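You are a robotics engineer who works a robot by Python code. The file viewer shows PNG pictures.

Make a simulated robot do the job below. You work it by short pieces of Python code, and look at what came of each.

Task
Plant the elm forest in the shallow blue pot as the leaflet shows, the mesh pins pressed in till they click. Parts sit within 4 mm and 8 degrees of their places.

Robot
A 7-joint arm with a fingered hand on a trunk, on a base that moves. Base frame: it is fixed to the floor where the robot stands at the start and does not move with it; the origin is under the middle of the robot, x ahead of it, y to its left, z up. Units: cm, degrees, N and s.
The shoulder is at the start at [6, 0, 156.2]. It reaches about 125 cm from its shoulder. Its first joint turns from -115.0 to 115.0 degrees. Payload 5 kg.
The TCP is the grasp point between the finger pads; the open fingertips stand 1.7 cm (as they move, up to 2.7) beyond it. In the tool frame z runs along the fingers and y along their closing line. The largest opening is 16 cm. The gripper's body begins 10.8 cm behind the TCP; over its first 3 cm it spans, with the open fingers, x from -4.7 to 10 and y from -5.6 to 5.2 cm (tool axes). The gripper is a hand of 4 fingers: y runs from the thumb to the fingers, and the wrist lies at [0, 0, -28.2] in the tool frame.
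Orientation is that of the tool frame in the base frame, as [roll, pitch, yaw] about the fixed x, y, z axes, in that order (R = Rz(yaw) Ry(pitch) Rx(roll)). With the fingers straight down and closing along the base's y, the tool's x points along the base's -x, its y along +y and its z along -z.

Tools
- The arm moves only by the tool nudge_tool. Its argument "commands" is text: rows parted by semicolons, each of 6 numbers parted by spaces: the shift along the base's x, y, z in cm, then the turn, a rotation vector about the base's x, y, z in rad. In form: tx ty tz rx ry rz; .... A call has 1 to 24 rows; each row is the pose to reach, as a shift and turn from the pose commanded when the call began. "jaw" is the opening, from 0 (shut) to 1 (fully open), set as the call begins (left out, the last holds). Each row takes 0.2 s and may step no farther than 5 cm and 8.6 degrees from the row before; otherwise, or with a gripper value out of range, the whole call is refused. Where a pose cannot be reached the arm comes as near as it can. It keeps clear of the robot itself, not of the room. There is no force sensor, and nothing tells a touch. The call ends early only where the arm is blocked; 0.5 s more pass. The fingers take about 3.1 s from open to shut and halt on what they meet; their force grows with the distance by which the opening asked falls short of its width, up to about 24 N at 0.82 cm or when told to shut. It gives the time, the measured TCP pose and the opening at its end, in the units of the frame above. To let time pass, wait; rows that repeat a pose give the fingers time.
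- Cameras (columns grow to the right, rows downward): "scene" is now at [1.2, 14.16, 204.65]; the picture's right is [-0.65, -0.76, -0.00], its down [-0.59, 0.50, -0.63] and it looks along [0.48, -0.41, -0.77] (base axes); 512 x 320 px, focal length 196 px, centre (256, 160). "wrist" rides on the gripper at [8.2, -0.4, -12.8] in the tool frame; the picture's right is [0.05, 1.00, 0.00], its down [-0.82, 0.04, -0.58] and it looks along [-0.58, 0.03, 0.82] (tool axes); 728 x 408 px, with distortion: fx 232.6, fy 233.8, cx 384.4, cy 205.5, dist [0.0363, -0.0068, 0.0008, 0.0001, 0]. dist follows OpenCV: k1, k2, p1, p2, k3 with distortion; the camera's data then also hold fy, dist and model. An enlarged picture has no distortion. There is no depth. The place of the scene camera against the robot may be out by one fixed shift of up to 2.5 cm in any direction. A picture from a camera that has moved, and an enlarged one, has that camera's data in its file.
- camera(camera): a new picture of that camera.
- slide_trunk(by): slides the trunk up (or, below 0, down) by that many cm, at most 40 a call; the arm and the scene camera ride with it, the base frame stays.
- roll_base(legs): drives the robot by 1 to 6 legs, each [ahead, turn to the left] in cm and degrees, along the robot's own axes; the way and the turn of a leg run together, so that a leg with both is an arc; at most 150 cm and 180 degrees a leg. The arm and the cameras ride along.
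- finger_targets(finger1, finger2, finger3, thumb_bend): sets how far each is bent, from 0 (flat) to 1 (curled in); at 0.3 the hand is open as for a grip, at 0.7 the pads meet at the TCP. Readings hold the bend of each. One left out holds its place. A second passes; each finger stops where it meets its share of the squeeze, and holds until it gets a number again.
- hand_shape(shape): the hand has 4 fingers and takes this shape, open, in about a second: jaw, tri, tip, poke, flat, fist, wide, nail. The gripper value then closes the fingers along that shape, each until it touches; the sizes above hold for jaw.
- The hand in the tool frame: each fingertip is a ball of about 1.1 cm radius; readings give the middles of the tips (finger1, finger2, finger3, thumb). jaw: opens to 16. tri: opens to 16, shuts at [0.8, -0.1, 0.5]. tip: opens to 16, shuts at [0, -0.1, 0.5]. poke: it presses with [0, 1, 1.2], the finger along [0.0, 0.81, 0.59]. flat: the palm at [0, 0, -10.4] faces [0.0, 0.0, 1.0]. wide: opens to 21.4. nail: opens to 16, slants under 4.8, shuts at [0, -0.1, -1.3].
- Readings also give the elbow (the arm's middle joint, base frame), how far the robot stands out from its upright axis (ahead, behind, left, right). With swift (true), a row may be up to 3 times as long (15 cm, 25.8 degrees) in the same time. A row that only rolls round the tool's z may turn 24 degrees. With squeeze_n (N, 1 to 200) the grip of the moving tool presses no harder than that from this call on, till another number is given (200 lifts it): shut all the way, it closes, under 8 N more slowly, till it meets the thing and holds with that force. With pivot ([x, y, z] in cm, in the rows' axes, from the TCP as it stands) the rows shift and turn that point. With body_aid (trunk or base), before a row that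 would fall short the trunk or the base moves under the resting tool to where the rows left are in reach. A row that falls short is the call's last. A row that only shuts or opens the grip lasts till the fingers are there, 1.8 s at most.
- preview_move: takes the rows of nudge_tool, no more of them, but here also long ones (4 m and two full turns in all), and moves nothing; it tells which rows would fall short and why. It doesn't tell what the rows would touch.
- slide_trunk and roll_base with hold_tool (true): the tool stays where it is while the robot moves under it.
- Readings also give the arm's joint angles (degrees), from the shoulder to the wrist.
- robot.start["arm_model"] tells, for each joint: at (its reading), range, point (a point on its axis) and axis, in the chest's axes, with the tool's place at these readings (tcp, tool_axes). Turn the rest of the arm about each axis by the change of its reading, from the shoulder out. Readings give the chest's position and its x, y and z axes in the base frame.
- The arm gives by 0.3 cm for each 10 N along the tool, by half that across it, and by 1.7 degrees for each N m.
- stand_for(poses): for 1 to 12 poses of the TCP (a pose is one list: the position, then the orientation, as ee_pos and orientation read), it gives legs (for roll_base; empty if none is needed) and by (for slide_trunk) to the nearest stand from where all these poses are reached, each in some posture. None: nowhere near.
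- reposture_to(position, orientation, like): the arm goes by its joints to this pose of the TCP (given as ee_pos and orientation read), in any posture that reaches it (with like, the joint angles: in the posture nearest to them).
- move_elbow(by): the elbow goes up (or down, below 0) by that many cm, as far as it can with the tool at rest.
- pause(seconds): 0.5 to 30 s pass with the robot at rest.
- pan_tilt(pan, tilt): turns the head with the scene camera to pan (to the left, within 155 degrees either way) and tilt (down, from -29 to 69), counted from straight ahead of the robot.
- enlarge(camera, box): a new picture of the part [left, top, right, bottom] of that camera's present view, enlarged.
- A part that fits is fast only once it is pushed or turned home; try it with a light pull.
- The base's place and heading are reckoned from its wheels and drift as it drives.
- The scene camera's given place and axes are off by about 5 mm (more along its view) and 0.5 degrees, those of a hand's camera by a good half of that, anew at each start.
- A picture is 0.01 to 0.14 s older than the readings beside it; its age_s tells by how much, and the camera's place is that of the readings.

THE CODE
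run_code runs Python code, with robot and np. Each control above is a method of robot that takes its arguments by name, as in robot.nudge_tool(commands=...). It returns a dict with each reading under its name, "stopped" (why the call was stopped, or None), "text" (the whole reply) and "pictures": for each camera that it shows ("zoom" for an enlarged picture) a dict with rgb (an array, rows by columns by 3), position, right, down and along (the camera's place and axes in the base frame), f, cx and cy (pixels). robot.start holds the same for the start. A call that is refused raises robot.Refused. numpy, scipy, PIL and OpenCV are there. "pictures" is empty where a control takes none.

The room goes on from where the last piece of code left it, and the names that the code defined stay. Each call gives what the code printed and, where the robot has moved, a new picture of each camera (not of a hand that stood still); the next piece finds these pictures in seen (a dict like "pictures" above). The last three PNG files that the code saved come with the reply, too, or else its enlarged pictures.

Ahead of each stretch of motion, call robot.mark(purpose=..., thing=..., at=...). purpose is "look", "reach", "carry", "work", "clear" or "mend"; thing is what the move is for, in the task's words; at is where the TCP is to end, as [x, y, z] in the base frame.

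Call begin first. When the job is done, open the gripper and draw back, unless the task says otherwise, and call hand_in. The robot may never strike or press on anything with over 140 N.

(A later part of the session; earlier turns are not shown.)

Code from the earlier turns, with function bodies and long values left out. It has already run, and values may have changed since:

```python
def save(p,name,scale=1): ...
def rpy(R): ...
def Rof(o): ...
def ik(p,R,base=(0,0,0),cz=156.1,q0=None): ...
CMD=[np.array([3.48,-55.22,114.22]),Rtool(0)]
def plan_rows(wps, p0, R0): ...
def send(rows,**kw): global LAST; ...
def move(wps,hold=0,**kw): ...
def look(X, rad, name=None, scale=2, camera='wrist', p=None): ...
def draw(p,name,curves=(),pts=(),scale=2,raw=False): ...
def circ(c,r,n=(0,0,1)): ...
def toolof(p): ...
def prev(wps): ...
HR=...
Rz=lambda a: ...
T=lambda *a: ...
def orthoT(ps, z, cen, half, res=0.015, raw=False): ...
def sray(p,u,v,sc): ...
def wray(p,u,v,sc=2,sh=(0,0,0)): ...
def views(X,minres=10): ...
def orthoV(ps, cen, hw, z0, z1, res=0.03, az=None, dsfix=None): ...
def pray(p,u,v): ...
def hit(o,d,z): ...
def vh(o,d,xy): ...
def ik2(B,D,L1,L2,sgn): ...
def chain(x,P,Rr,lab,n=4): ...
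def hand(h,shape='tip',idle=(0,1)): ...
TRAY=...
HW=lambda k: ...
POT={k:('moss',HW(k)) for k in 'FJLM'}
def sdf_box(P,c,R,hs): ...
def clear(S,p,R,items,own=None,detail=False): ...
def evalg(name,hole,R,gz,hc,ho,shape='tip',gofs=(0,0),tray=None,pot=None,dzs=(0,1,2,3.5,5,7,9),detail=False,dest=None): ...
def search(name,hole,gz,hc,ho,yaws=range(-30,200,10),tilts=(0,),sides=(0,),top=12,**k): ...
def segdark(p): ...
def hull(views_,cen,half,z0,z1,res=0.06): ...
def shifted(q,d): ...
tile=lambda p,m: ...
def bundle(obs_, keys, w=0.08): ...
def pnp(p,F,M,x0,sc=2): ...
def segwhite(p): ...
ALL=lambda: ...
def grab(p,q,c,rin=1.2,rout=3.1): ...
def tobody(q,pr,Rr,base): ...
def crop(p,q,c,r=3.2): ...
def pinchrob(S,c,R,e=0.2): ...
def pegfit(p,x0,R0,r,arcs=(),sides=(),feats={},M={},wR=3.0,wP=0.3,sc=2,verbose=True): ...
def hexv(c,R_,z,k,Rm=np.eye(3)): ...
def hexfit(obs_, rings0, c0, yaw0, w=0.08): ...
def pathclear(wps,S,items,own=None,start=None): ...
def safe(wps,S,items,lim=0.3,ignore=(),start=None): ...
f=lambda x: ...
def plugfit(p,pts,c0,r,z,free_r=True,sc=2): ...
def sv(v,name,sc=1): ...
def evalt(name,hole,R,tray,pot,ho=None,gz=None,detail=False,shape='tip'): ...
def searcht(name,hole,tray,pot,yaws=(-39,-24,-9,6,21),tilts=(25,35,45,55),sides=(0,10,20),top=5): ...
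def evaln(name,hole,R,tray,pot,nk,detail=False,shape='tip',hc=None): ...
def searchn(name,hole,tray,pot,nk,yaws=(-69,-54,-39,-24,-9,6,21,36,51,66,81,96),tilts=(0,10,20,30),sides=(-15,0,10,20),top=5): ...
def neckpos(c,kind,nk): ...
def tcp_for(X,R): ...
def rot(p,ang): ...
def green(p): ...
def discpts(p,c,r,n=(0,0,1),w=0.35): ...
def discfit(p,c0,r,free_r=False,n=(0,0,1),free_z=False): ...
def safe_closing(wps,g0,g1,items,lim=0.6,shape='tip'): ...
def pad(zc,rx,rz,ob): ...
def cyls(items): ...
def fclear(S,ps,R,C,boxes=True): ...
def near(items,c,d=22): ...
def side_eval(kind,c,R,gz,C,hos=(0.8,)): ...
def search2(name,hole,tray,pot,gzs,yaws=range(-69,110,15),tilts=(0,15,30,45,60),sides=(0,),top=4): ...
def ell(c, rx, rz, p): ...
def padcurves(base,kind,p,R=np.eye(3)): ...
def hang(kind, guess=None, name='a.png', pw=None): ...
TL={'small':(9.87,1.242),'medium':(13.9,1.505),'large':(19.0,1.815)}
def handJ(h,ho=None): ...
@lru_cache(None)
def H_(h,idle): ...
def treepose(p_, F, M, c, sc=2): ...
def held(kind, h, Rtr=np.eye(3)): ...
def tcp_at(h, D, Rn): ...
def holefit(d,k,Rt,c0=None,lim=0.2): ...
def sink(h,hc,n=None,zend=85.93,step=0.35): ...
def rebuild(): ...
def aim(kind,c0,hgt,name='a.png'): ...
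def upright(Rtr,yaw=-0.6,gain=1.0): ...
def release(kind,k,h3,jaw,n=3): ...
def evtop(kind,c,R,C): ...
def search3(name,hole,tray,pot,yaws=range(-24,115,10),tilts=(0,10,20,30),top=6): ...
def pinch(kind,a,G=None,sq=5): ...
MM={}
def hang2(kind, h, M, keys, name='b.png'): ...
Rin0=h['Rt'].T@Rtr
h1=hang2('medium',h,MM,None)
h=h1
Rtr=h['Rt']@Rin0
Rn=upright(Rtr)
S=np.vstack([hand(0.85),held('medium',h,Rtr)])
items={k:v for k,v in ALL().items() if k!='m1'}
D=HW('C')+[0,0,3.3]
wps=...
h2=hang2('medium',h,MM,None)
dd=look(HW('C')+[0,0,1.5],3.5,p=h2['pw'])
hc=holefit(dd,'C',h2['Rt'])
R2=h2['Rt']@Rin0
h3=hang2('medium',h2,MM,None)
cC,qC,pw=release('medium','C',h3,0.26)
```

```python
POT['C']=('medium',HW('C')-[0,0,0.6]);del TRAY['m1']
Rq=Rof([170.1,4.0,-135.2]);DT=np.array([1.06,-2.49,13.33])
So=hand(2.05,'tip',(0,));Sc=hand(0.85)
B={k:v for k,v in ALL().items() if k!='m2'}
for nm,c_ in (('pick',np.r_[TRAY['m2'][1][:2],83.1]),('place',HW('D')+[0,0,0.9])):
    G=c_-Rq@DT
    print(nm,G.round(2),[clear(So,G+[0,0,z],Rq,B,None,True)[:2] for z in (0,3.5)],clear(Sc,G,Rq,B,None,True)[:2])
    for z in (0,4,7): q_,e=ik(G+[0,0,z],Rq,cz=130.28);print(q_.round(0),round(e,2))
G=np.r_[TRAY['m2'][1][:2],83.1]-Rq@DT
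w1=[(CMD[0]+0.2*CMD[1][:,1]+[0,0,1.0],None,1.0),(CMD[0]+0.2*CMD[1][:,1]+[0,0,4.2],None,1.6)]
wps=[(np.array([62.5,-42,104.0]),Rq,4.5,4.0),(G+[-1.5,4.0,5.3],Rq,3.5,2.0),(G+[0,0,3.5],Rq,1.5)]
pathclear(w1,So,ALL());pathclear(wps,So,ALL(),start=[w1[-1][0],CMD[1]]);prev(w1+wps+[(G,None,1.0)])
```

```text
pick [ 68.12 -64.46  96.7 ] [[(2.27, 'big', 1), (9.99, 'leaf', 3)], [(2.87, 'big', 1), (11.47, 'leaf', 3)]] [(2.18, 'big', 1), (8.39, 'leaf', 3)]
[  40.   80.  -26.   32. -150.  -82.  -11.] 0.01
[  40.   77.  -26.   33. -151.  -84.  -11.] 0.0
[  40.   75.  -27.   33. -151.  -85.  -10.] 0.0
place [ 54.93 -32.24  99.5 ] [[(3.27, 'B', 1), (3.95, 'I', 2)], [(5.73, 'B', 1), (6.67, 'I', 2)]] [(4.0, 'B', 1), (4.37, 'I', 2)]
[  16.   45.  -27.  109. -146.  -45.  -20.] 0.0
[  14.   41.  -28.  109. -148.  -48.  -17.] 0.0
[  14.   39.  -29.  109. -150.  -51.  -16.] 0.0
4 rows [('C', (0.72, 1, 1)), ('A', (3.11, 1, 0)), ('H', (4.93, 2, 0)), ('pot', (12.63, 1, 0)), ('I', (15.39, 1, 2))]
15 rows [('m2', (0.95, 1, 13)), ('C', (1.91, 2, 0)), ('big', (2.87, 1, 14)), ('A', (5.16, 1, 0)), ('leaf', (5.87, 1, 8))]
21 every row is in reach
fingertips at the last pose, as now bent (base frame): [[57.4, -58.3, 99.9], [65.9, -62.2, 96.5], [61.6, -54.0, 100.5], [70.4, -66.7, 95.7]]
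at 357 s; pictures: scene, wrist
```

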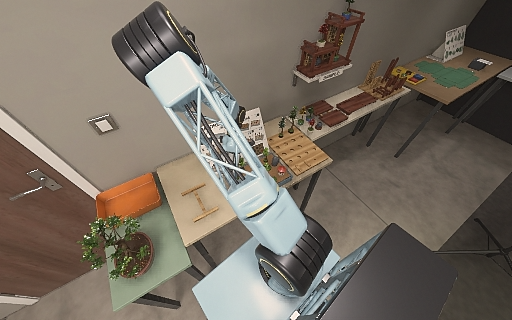

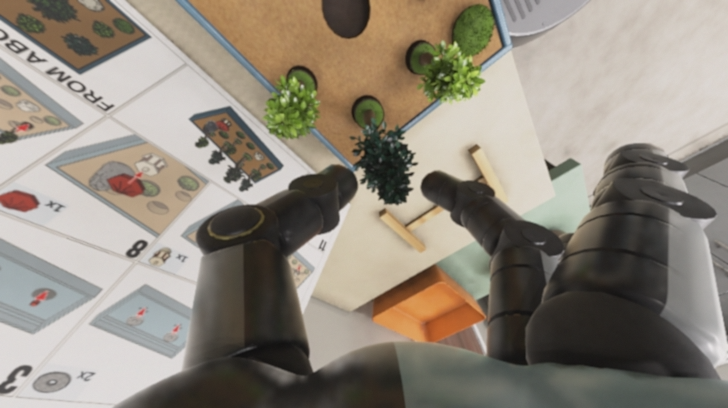

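```python
wps=[(np.array([62.5,-42,104.0]),Rq,4.5,4.0),(G+[-1.0,2.5,5.8],Rq,3.5,1.5),(G+[0,0,3.5],Rq,1.4)]
safe(wps,So,ALL(),0.8,start=[w1[-1][0],CMD[1]])
r=move(w1)
robot.mark(purpose='reach',thing='medium tree',at=list(G))
r=move(wps)
def aim2(kind,c0,top,want,M,name='a.png'):
    # want: where the top pad's middle is to be in the tool frame
    pw=robot.camera(camera='wrist')['pictures']['wrist'];rd=TL[kind][1];tp,Rt=toolof(pw)
    d=look(c0,rd*2.1,p=pw);cz=discfit(d,c0,rd,free_z=True)[0];z=(cz[2]+83.1)/2;c,_,e,n=discfit(d,np.r_[cz[:2],z],rd)
    T=Rt.T@(c+top-tp);print('disc',c.round(2),'free z',cz[2].round(2),'n',n,'top pad in tool',T.round(2),'off',(T-want).round(2))
    q=look(c+[0,0,TL[kind][0]*0.55],TL[kind][0]*0.54,p=pw)
    if name: draw(q,name,[circ(c,rd)],[c+M[k] for k in M])
    return dict(pw=pw,d=d,q=q,c=c,tp=tp,Rt=Rt,G=CMD[0]+Rt@(T-want),n=np.array([0,0,1.]),ct=Rt.T@(c-tp))
WANT=np.array([0.12,-0.03,-0.40])
a=aim2('medium',np.r_[TRAY['m2'][1][:2],83.1],MM['T'],WANT,MM)
```

```text
15 rows [('m2', (1.25, 1, 14)), ('C', (1.91, 2, 0)), ('big', (2.87, 1, 14)), ('A', (5.16, 1, 0)), ('leaf', (5.95, 1, 8))]
t 358.1 pos [57.55, -16.88, 103.72] ori [170.7, 3.4, -138.6] gap 4.13 stopped None
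 tips [[3.04, 12.45, -1.54], [0.02, 3.1, 0.74], [-2.92, 12.42, -1.52], [0.03, -3.37, 0.46]] bend [0.01, 0.6, 0.02, 0.59] q [-11.4, 41.2, -41.8, 117.3, -133.4, -48.3, -13.1] chest [0.09, -0.07, 130.27]
 cmd [ 57.52 -16.88 103.73] err [ 0.03  0.   -0.01] [ 0.33 -0.01  0.1 ]
t 361.6 pos [67.94, -64.33, 100.15] ori [170.1, 4.0, -135.2] gap 4.14 stopped None
 tips [[3.04, 12.45, -1.54], [0.02, 3.1, 0.74], [-2.92, 12.42, -1.52], [0.03, -3.37, 0.46]] bend [0.01, 0.6, 0.02, 0.59] q [36.7, 78.7, -39.8, 34.4, -137.9, -85.3, -14.1] chest [0.12, -0.09, 130.36]
 cmd [ 68.12 -64.46 100.2 ] err [-0.18  0.13 -0.05] [0. 0. 0.]
disc [ 68.22 -64.53  83.13] free z 83.16 n 48 top pad in tool [ 0.24 -0.91  3.05] off [ 0.12 -0.88  3.45]
at 362 s; pictures: scene, wrist, a.png
```

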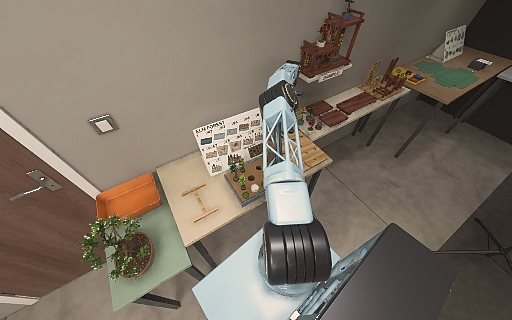

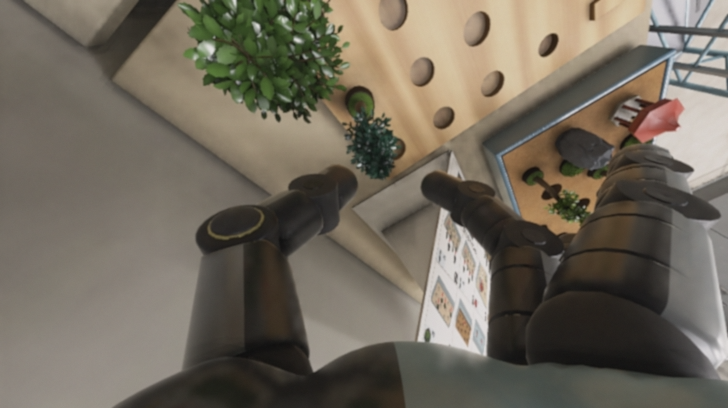

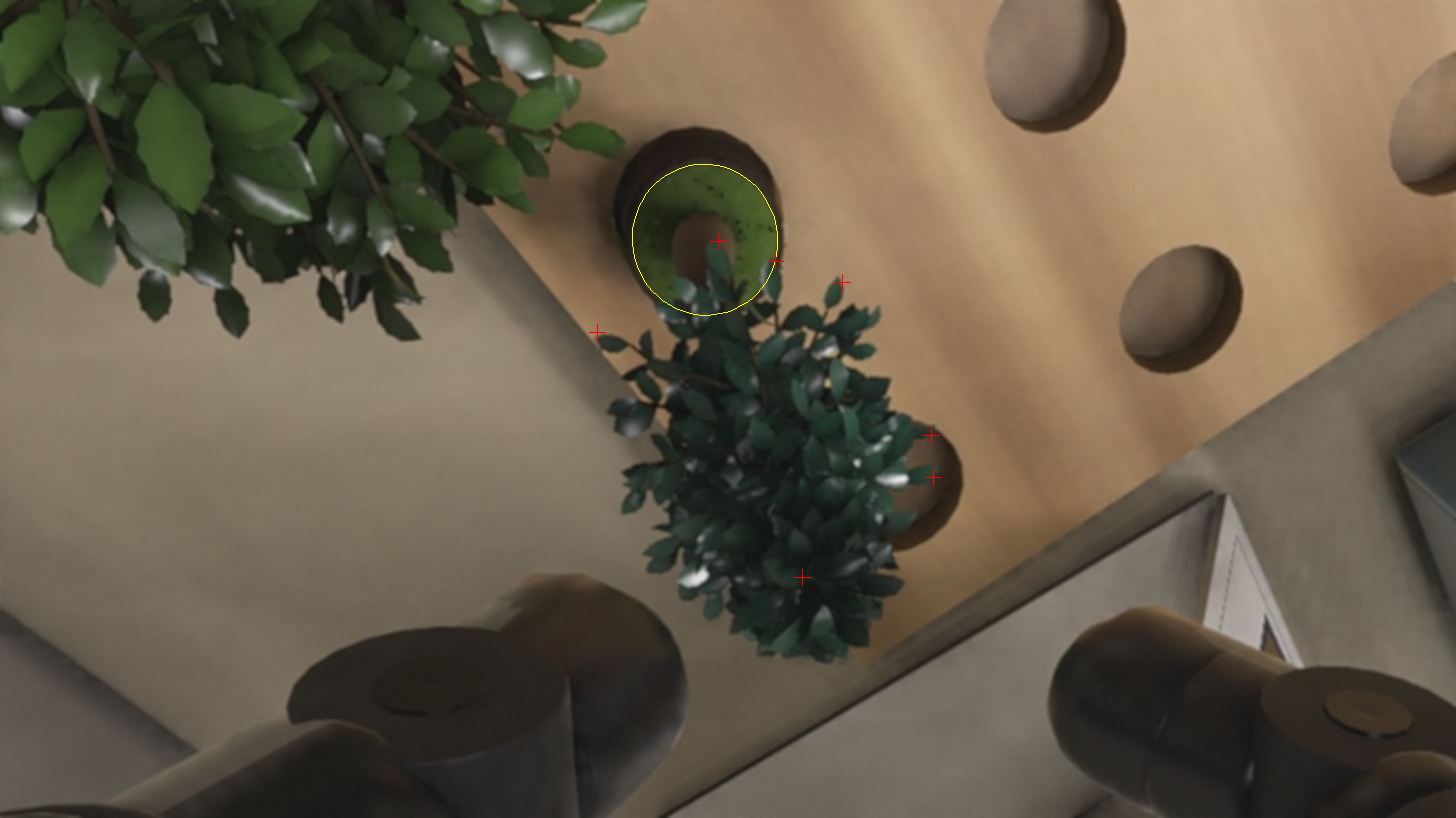

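```python
G=a['G']
wps=[(np.r_[G[:2],G[2]+2.2],None,0.7),(G,None,0.75)]
safe(wps,So,B,0.6)
r=move(wps)
a2=aim2('medium',a['c'],MM['T'],WANT,MM)
```

```text
5 rows [('big', (2.44, 1, 4)), ('leaf', (9.77, 3, 4)), ('tray', (12.84, 1, 4)), ('yellow', (13.49, 1, 4)), ('B', (15.04, 3, 1))]
t 363.0 pos [68.35, -64.48, 96.59] ori [170.2, 4.0, -135.2] gap 4.14 stopped None
 tips [[3.04, 12.45, -1.54], [0.02, 3.1, 0.74], [-2.92, 12.42, -1.52], [0.03, -3.37, 0.46]] bend [0.01, 0.6, 0.02, 0.59] q [37.5, 81.9, -39.8, 31.5, -137.0, -84.3, -13.3] chest [0.12, -0.12, 130.36]
 cmd [ 68.4  -64.57  96.65] err [-0.05  0.09 -0.06] [-0.07 -0.07 -0.01]
disc [ 68.23 -64.64  83.08] free z 83.06 n 57 top pad in tool [ 0.17  0.08 -0.45] off [ 0.05  0.11 -0.05]
at 363 s; pictures: scene, wrist, a.png
```

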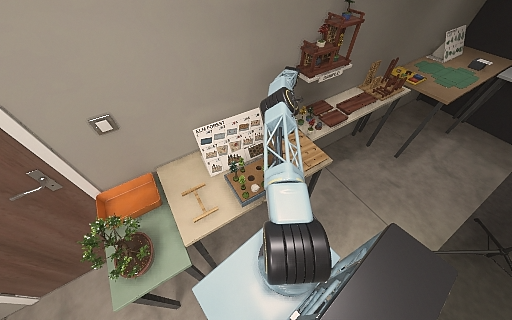

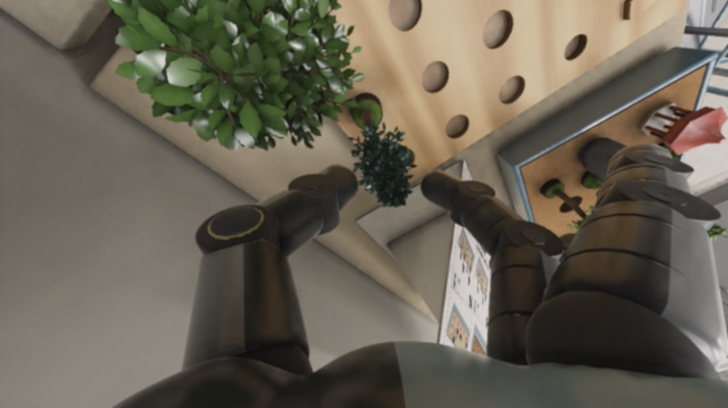

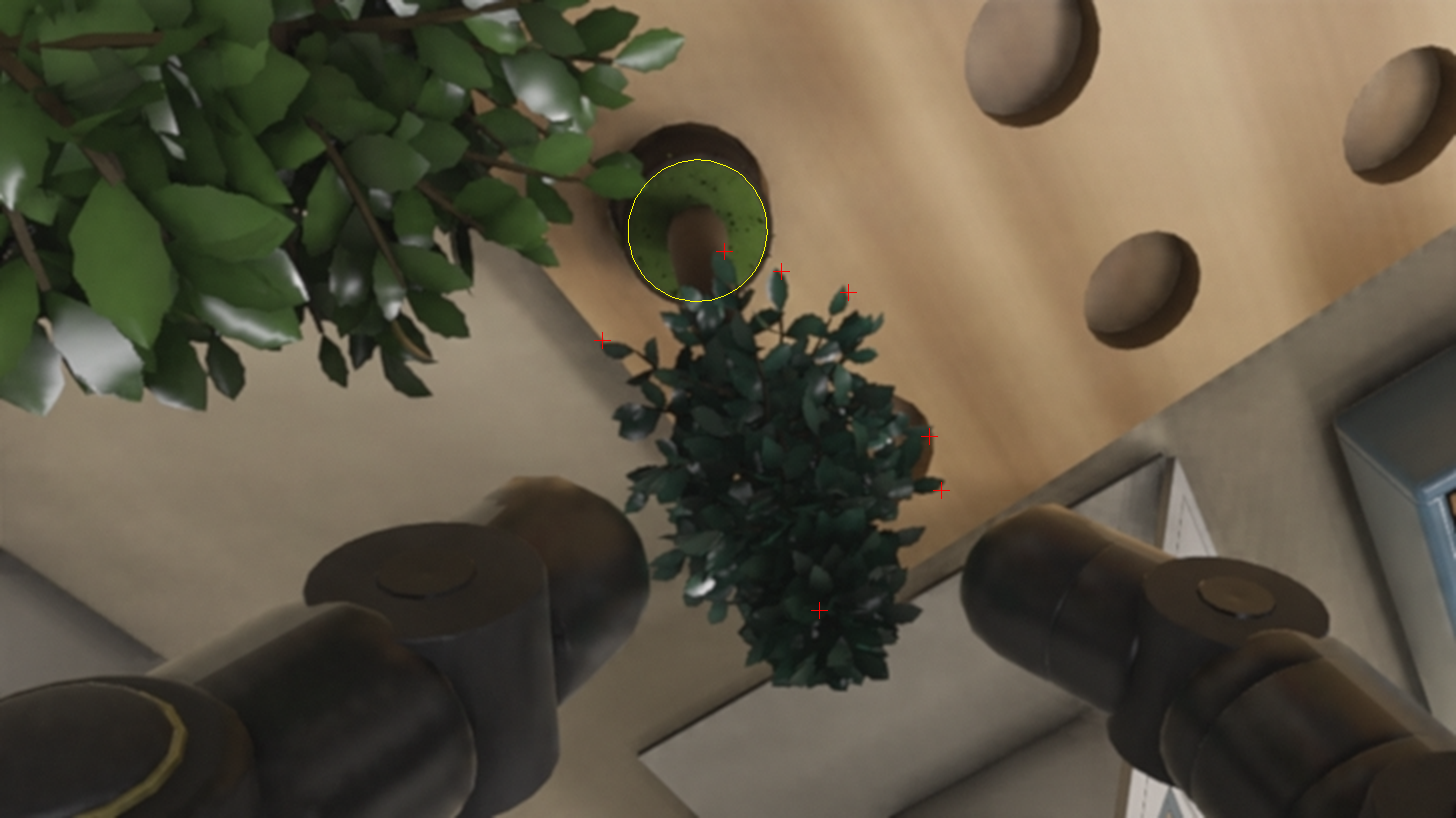

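```python
dG=a2['Rt']@[0.10,0.08,-0.05]
r=send([(CMD[0]+dG,CMD[1])]*10,jaw=0.0,squeeze_n=5)
hg=dict(a2);hg['ct']=a2['ct']-a2['Rt'].T@dG
h=hang2('medium',hg,MM,None)
draw(h['q'],'a.png',[circ(h['c'],1.512)],[h['c']+MM[k] for k in MM])
```

```text
t 365.0 pos [68.2, -64.67, 96.69] ori [170.2, 4.0, -135.2] gap 1.64 stopped None
 tips [[3.03, 10.98, -0.31], [-0.01, 1.81, 0.67], [-2.96, 10.87, -0.31], [0.0, -2.19, 0.39]] bend [0.15, 0.66, 0.15, 0.65] q [37.4, 81.7, -39.8, 31.9, -137.0, -84.2, -13.5] chest [0.12, -0.12, 130.36]
 cmd [ 68.28 -64.59  96.71] err [-0.08 -0.08 -0.02] [-0.07 -0.07 -0.01]
disc [ 68.21 -64.45  83.16] in tool [ 0.87 -2.32 13.28] was [ 1.02 -2.38 13.33] fit 0.005 49
at 365 s; pictures: scene, wrist, a.png
```

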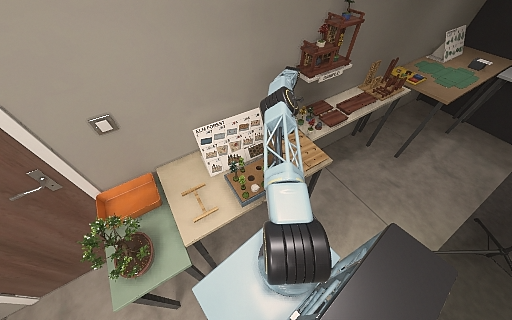

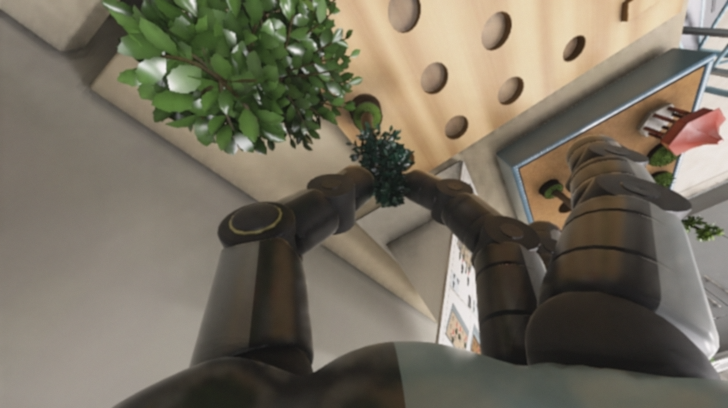

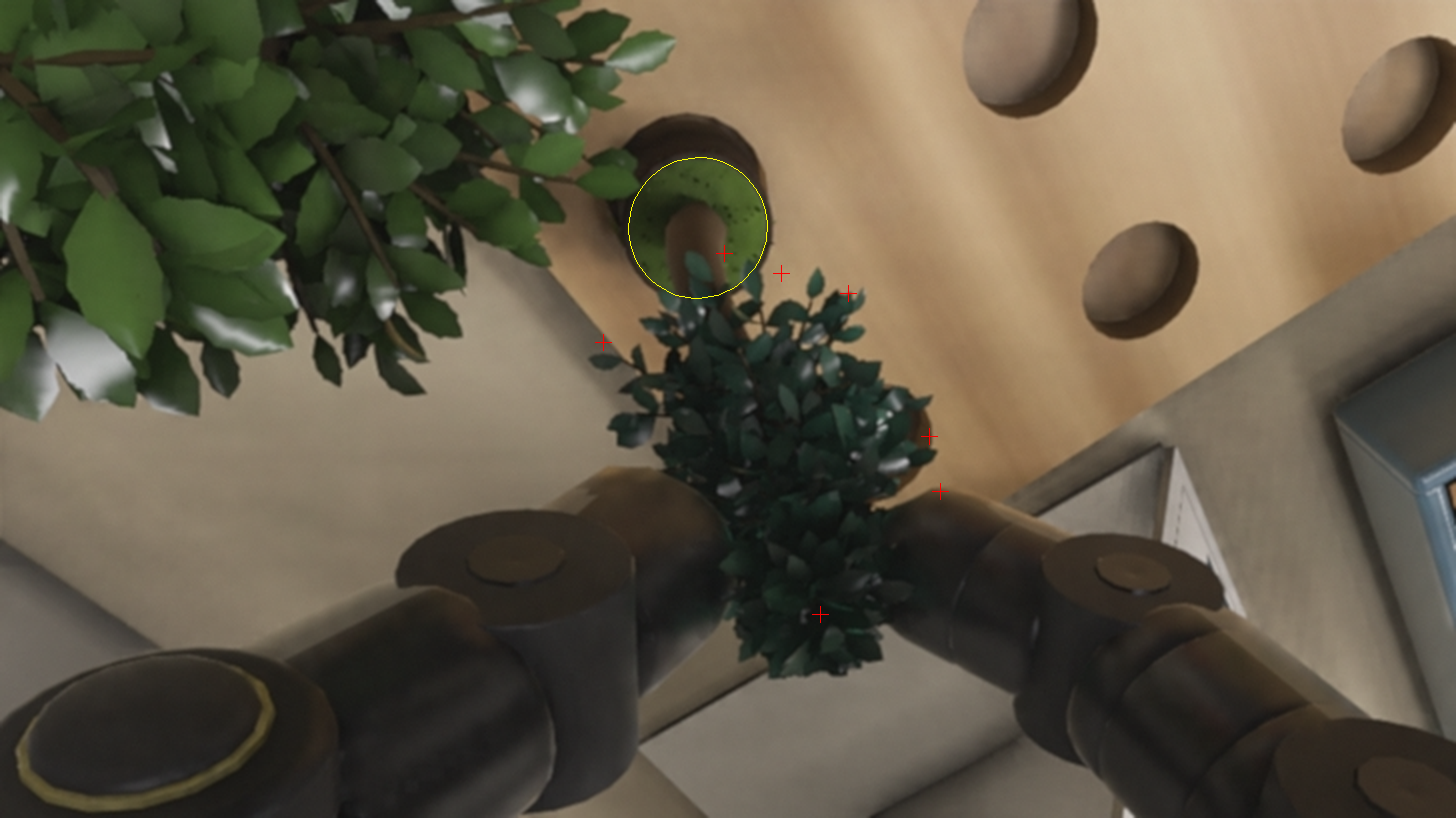

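```python
Rtr=treepose(h['q'],{'M1':(588,360),'M2':(688,253),'M3':(750,259),'M4':(819,268),'M5':(932,398),'M6':(937,455)},MM,h['c'])
print('top pad in tool',(h['Rt'].T@(h['c']+Rtr@MM['T']-h['tp'])).round(2));h['n']=Rtr[:,2];Rin0=h['Rt'].T@Rtr
robot.mark(purpose='carry',thing='medium tree',at=list(HW('D')+[0,0,14.5]))
r=send([(CMD[0].copy(),CMD[1])]*2+plan_rows([(CMD[0]+[0,0,1.5],None,0.25),(CMD[0]+[0,0,2.4],None,0.3)],*CMD))
save(robot.camera(camera='wrist')['pictures']['wrist'],'b.png',2)
h1=hang2('medium',h,MM,None)
draw(h1['q'],'a.png',[circ(h1['c'],1.512,h1['n'])],[h1['c']+h1['Rt']@Rin0@MM[k] for k in MM])
```

```text
tree rpy [ 1.2 -0.5 10.7] axis [-0.005 -0.022  1.   ] res 0.45 dd -0.02
top pad in tool [ 0.19 -0.09 -0.49]
t 367.6 pos [68.29, -64.64, 99.09] ori [170.2, 4.0, -135.2] gap 1.65 stopped None
 tips [[3.02, 10.98, -0.46], [-0.01, 1.81, 0.67], [-2.98, 11.01, -0.25], [0.0, -2.19, 0.39]] bend [0.15, 0.66, 0.14, 0.65] q [37.2, 80.2, -40.3, 32.4, -137.0, -85.4, -13.6] chest [0.13, -0.12, 130.36]
 cmd [ 68.28 -64.59  99.11] err [ 0.01 -0.05 -0.02] [-0.07 -0.07 -0.01]
disc [ 68.25 -64.34  85.5 ] in tool [ 0.73 -2.31 13.27] was [ 0.87 -2.32 13.28] fit 0.006 51
at 368 s; pictures: scene, wrist, b.png, a.png
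```

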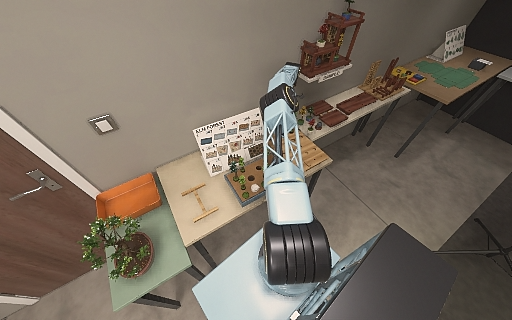

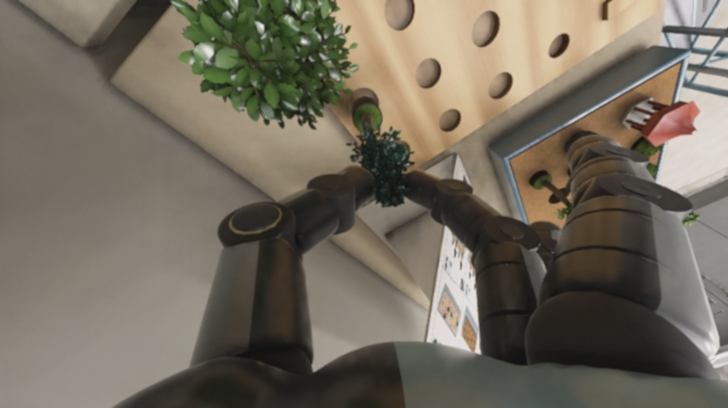

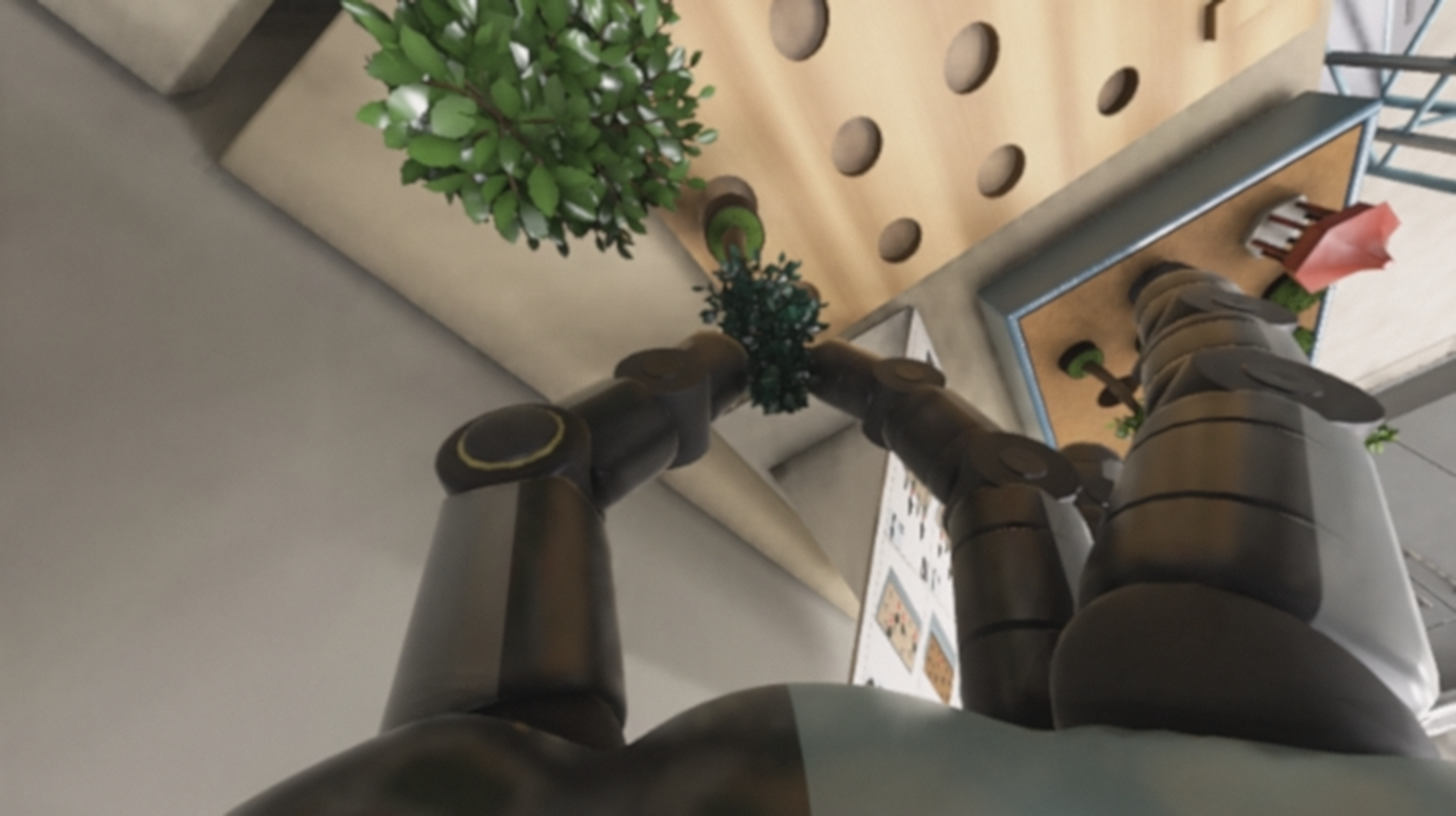

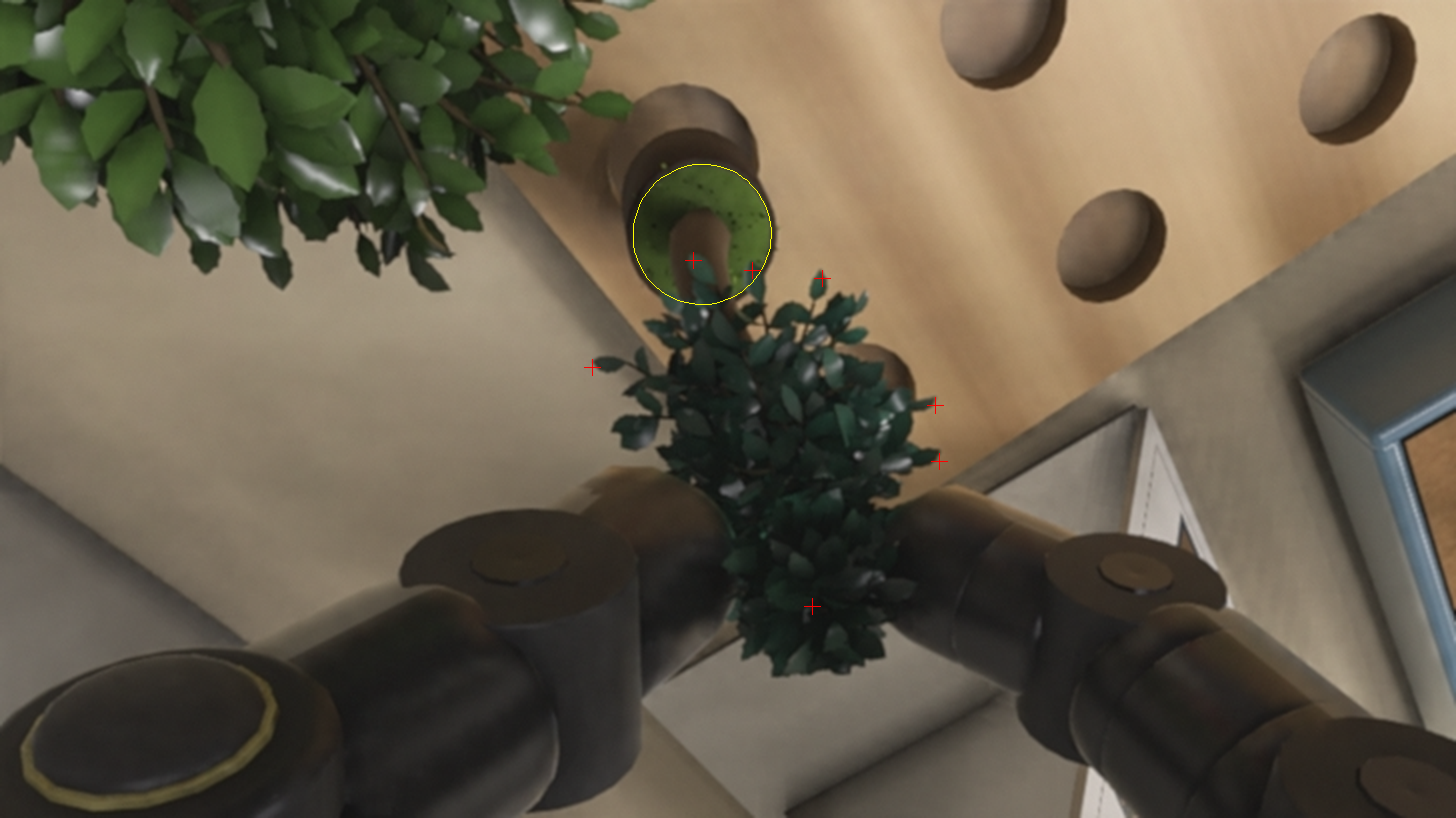

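```python
h=h1;Rtr=treepose(h['q'],{'M1':(592,363),'M2':(692,256),'M3':(753,262),'M4':(822,270),'M5':(935,399),'M6':(940,455)},MM,h['c']);Rin0=h['Rt'].T@Rtr;h['n']=Rtr[:,2]
print('top pad in tool',(h['Rt'].T@(h['c']+Rtr@MM['T']-h['tp'])).round(2))
Rn=upright(Rtr);print(rpy(Rn).round(1))
S=np.vstack([hand(0.85),held('medium',h,Rtr)])
items={k:v for k,v in ALL().items() if k!='m2'}
D=HW('D')+[0,0,3.3]
wps=[(tcp_at(h,[67.6,-63.5,86.2],CMD[1]),None,1.0,0.8),(tcp_at(h,[61.6,-54.5,89.3],Rn),None,2.2,3.0),(tcp_at(h,[62.8,-36.5,89.4],Rn),Rn,2.6,3.5),(tcp_at(h,D+[2.2,-0.2,0.8],Rn),Rn,2.0,1.5),(tcp_at(h,D,Rn),Rn,1.0)]
safe(wps,S,items,0.5)
assert len(plan_rows(wps,*CMD))<=24
r=move(wps)
h2=hang2('medium',h,MM,None)
dd=look(HW('D')+[0,0,1.5],3.5,p=h2['pw'])
hc=holefit(dd,'D',h2['Rt'])
R2=h2['Rt']@Rin0
draw(dd,'a.png',[circ(h2['c'],1.512),circ(h2['c']-2.45*R2[:,2],1.63),circ(hc,HR['D'])])
draw(h2['q'],'b.png',[],[h2['c']+R2@MM[k] for k in MM]);print(rpy(R2).round(1))
```

```text
tree rpy [ 1.5 -0.9 10.9] axis [-0.01  -0.028  1.   ] res 0.43 dd -0.0
top pad in tool [ 0.21 -0.08 -0.51]
[ 170.8    2.4 -146.7]
20 rows [('pot', (0.69, 7, 19)), ('tray', (1.39, 7, 0)), ('F', (2.16, 7, 19)), ('leaf', (2.21, 7, 8)), ('B', (2.34, 7, 13))]
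t 372.1 pos [55.23, -32.31, 101.78] ori [170.9, 2.2, -146.6] gap 1.61 stopped None
 tips [[3.02, 10.98, -0.46], [-0.01, 1.7, 0.57], [-2.95, 11.0, -0.35], [0.0, -2.19, 0.39]] bend [0.15, 0.67, 0.14, 0.65] q [3.7, 47.4, -42.6, 109.5, -133.3, -51.9, -17.4] chest [0.13, -0.09, 130.27]
 cmd [ 55.18 -32.3  101.9 ] err [ 0.05 -0.01 -0.12] [-0.17  0.17  0.08]
disc [ 55.35 -32.18  88.29] in tool [ 0.39 -2.17 13.26] was [ 0.73 -2.31 13.27] fit 0.006 54
hole [ 55.03 -32.4   85.  ] vs model [0.07 0.03 0.  ] 0.005
[ 0.1  0.  -0.6]
at 372 s; pictures: scene, wrist, a.png, b.png
```

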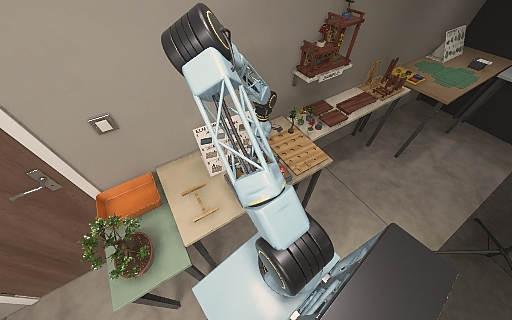

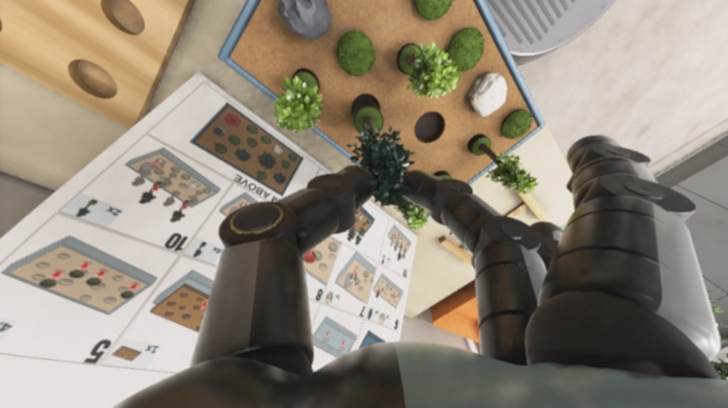

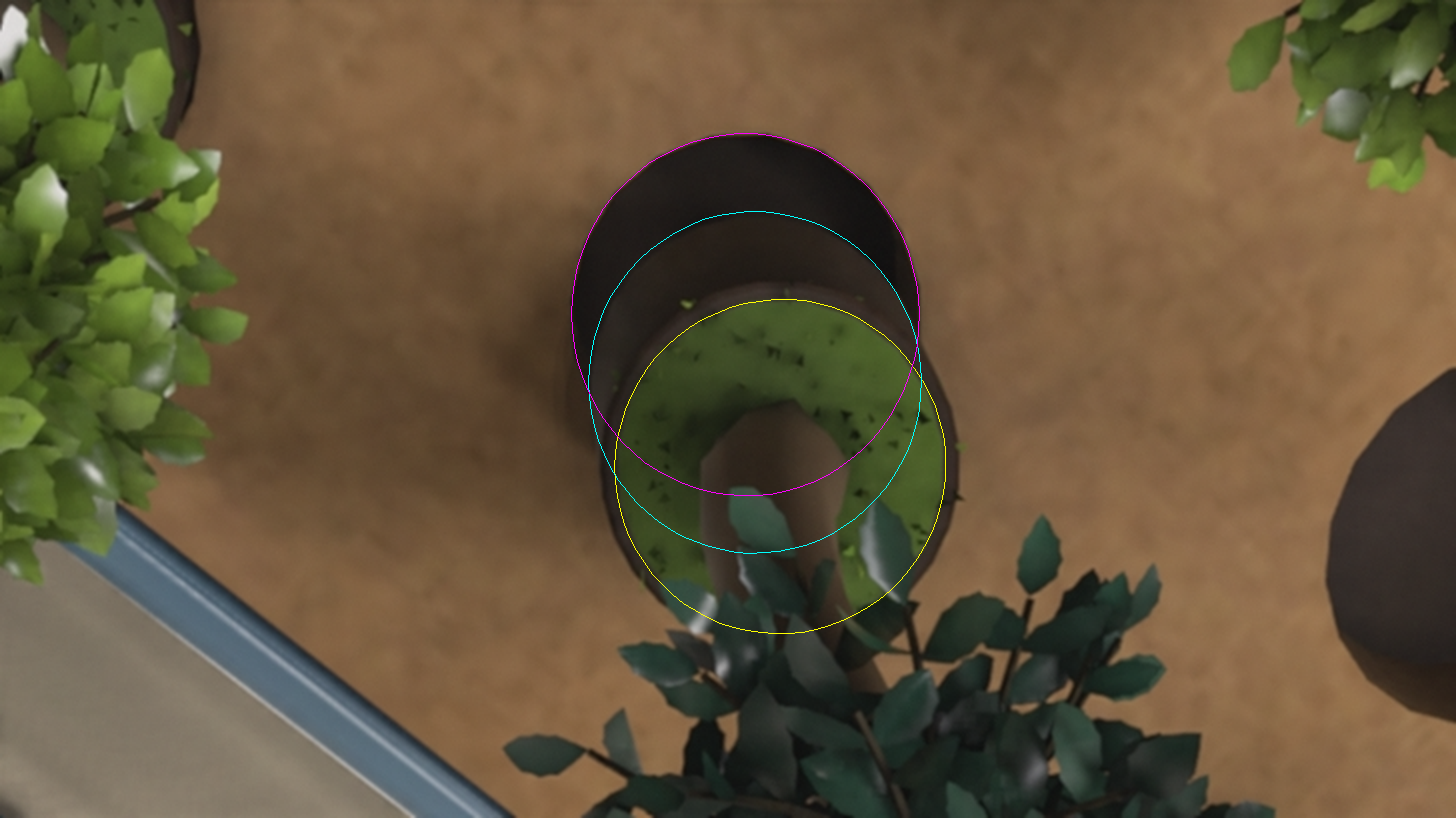

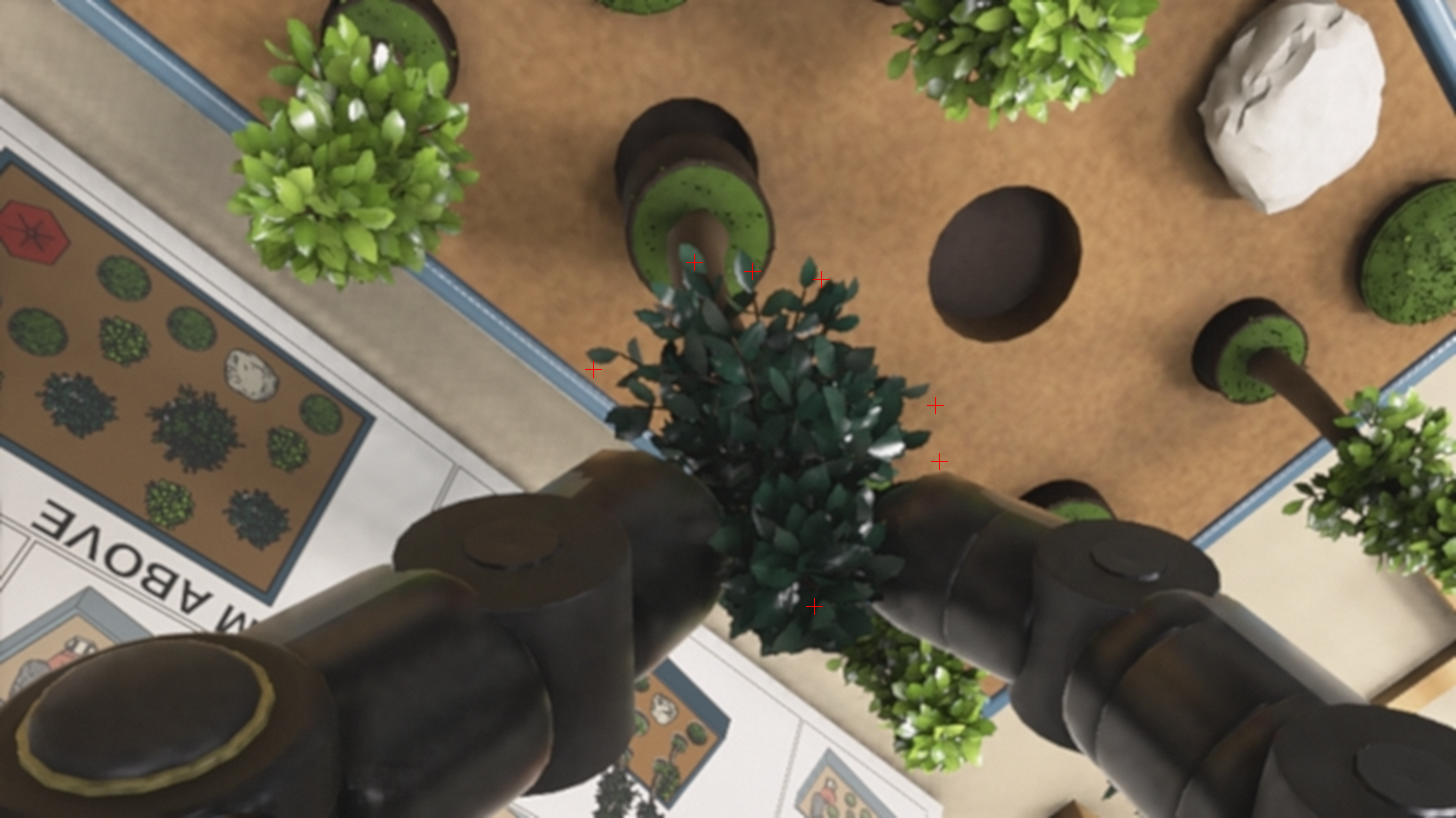

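```python
R2=treepose(h2['q'],{'M1':(586,354),'M2':(683,244),'M3':(741,252),'M4':(810,257),'M5':(929,386),'M6':(929,435)},MM,h2['c']);h2['n']=R2[:,2]
b=h2['c']-2.45*R2[:,2];dxy=np.r_[hc[:2]-b[:2],0];print(dxy.round(2))
r=move([(CMD[0]+dxy+[0,0,-0.15],None,0.2),(CMD[0]+dxy+[0,0,-1.1],None,0.3)])
h3=hang2('medium',h2,MM,None)
dd=look(HW('D')+[0,0,1.0],3.5,p=h3['pw']);hc=holefit(dd,'D',h3['Rt'])
draw(dd,'a.png',[circ(h3['c'],1.512),circ(hc,HR['D'])])
print((h3['c']-(h3['c'][2]-85)*R2[:,2]-hc).round(2))
```

```text
tree rpy [ 1.9 -1.1  0.5] axis [-0.019 -0.034  0.999] res 0.3 dd 0.09
[-0.36 -0.31  0.  ]
t 373.5 pos [54.69, -32.66, 100.85] ori [170.8, 2.2, -146.6] gap 1.61 stopped None
 tips [[3.02, 10.98, -0.46], [-0.01, 1.7, 0.57], [-2.95, 11.0, -0.35], [0.0, -2.19, 0.39]] bend [0.15, 0.67, 0.14, 0.65] q [4.5, 48.2, -42.0, 109.7, -132.6, -51.2, -18.5] chest [0.13, -0.1, 130.27]
 cmd [ 54.81 -32.61 100.8 ] err [-0.12 -0.05  0.05] [-0.09  0.22  0.09]
disc [ 54.91 -32.35  87.19] in tool [ 0.33 -2.18 13.38] was [ 0.39 -2.17 13.26] fit 0.005 55
hole [ 54.99 -32.36  85.  ] vs model [0.02 0.07 0.  ] 0.005
[-0.04  0.09  0.  ]
at 374 s; pictures: scene, wrist, a.png
```

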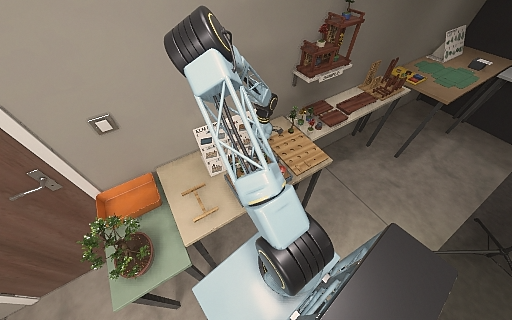

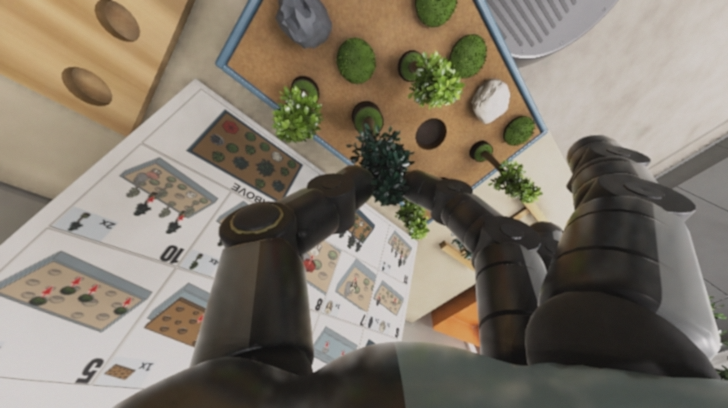

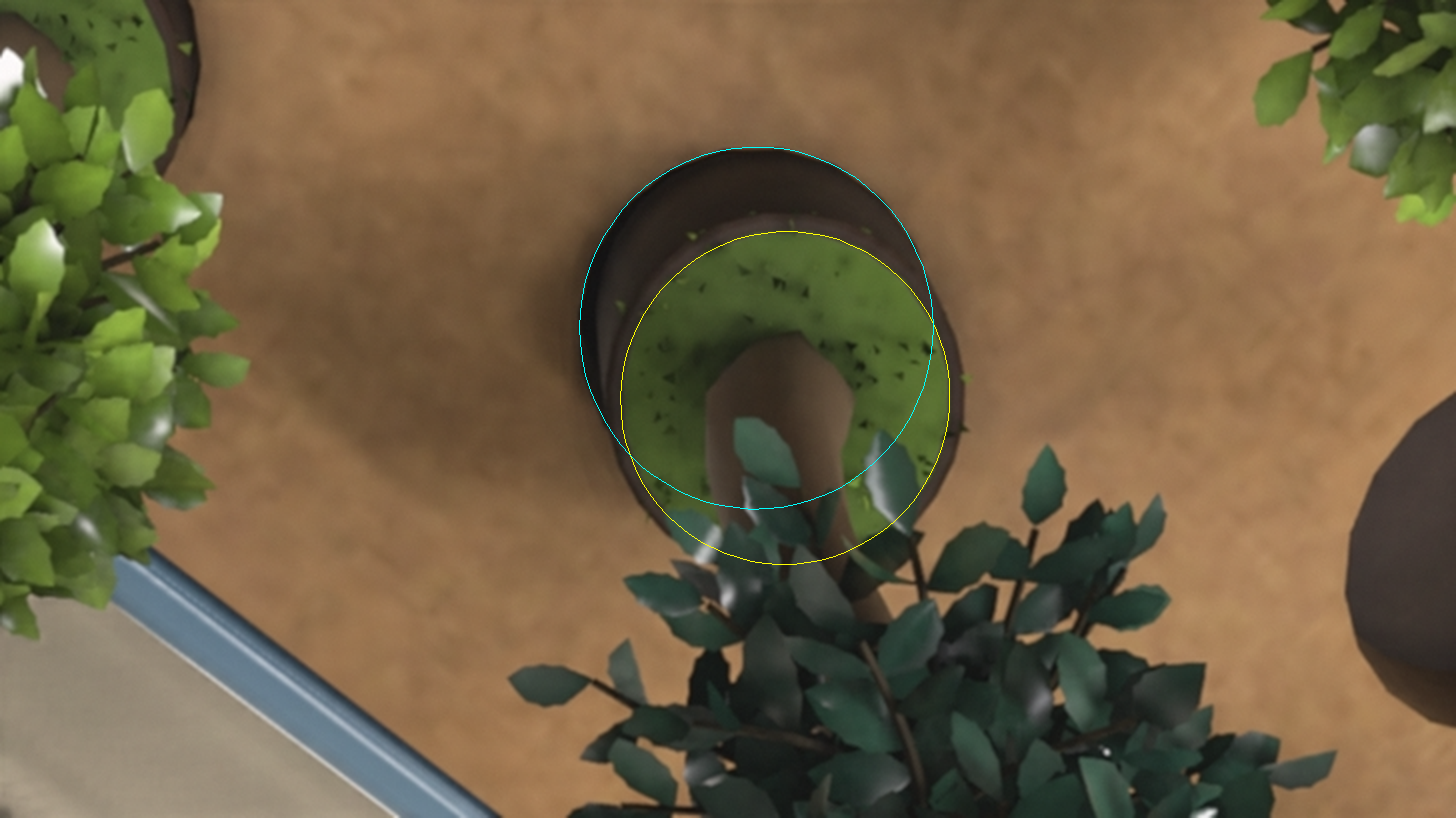

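```python
r=move([(CMD[0]+[0.03,0.0,85.93-h3['c'][2]],None,0.33)])
h4=hang2('medium',h3,MM,None)
assert np.linalg.norm((h4['ct']-h3['ct'])[:2])<0.3 and h4['c'][2]<86.2
cD,qD,pw=release('medium','D',h4,0.28)
draw(qD,'a.png',[],[cD+Rz(-0.6)@MM[k] for k in MM])
```

```text
t 374.8 pos [54.87, -32.54, 99.68] ori [170.8, 2.2, -146.6] gap 1.61 stopped None
 tips [[3.02, 10.98, -0.46], [-0.01, 1.7, 0.57], [-2.95, 11.0, -0.35], [0.0, -2.19, 0.39]] bend [0.15, 0.67, 0.14, 0.65] q [5.0, 49.2, -41.3, 109.6, -131.6, -50.4, -19.1] chest [0.13, -0.1, 130.27]
 cmd [ 54.84 -32.61  99.54] err [0.03 0.07 0.14] [-0.09  0.22  0.09]
disc [ 55.02 -32.36  86.11] in tool [ 0.33 -2.18 13.39] was [ 0.33 -2.18 13.38] fit 0.005 55
t 376.8 pos [54.88, -32.54, 99.66] ori [170.8, 2.2, -146.6] gap 4.3 stopped None
 tips [[2.98, 12.44, -1.43], [-0.06, 3.3, 0.7], [-3.04, 12.13, -1.28], [-0.02, -3.47, 0.48]] bend [0.02, 0.59, 0.03, 0.59] q [5.0, 49.2, -41.3, 109.6, -131.6, -50.4, -19.1] chest [0.12, -0.1, 130.27]
 cmd [ 54.84 -32.61  99.54] err [0.04 0.07 0.12] [-0.09  0.22  0.09]
disc [ 55.02 -32.22  85.96]
hole [ 55.07 -32.34  85.  ] vs model [0.11 0.09 0.  ] 0.008
at 377 s; pictures: scene, wrist, a.png
```

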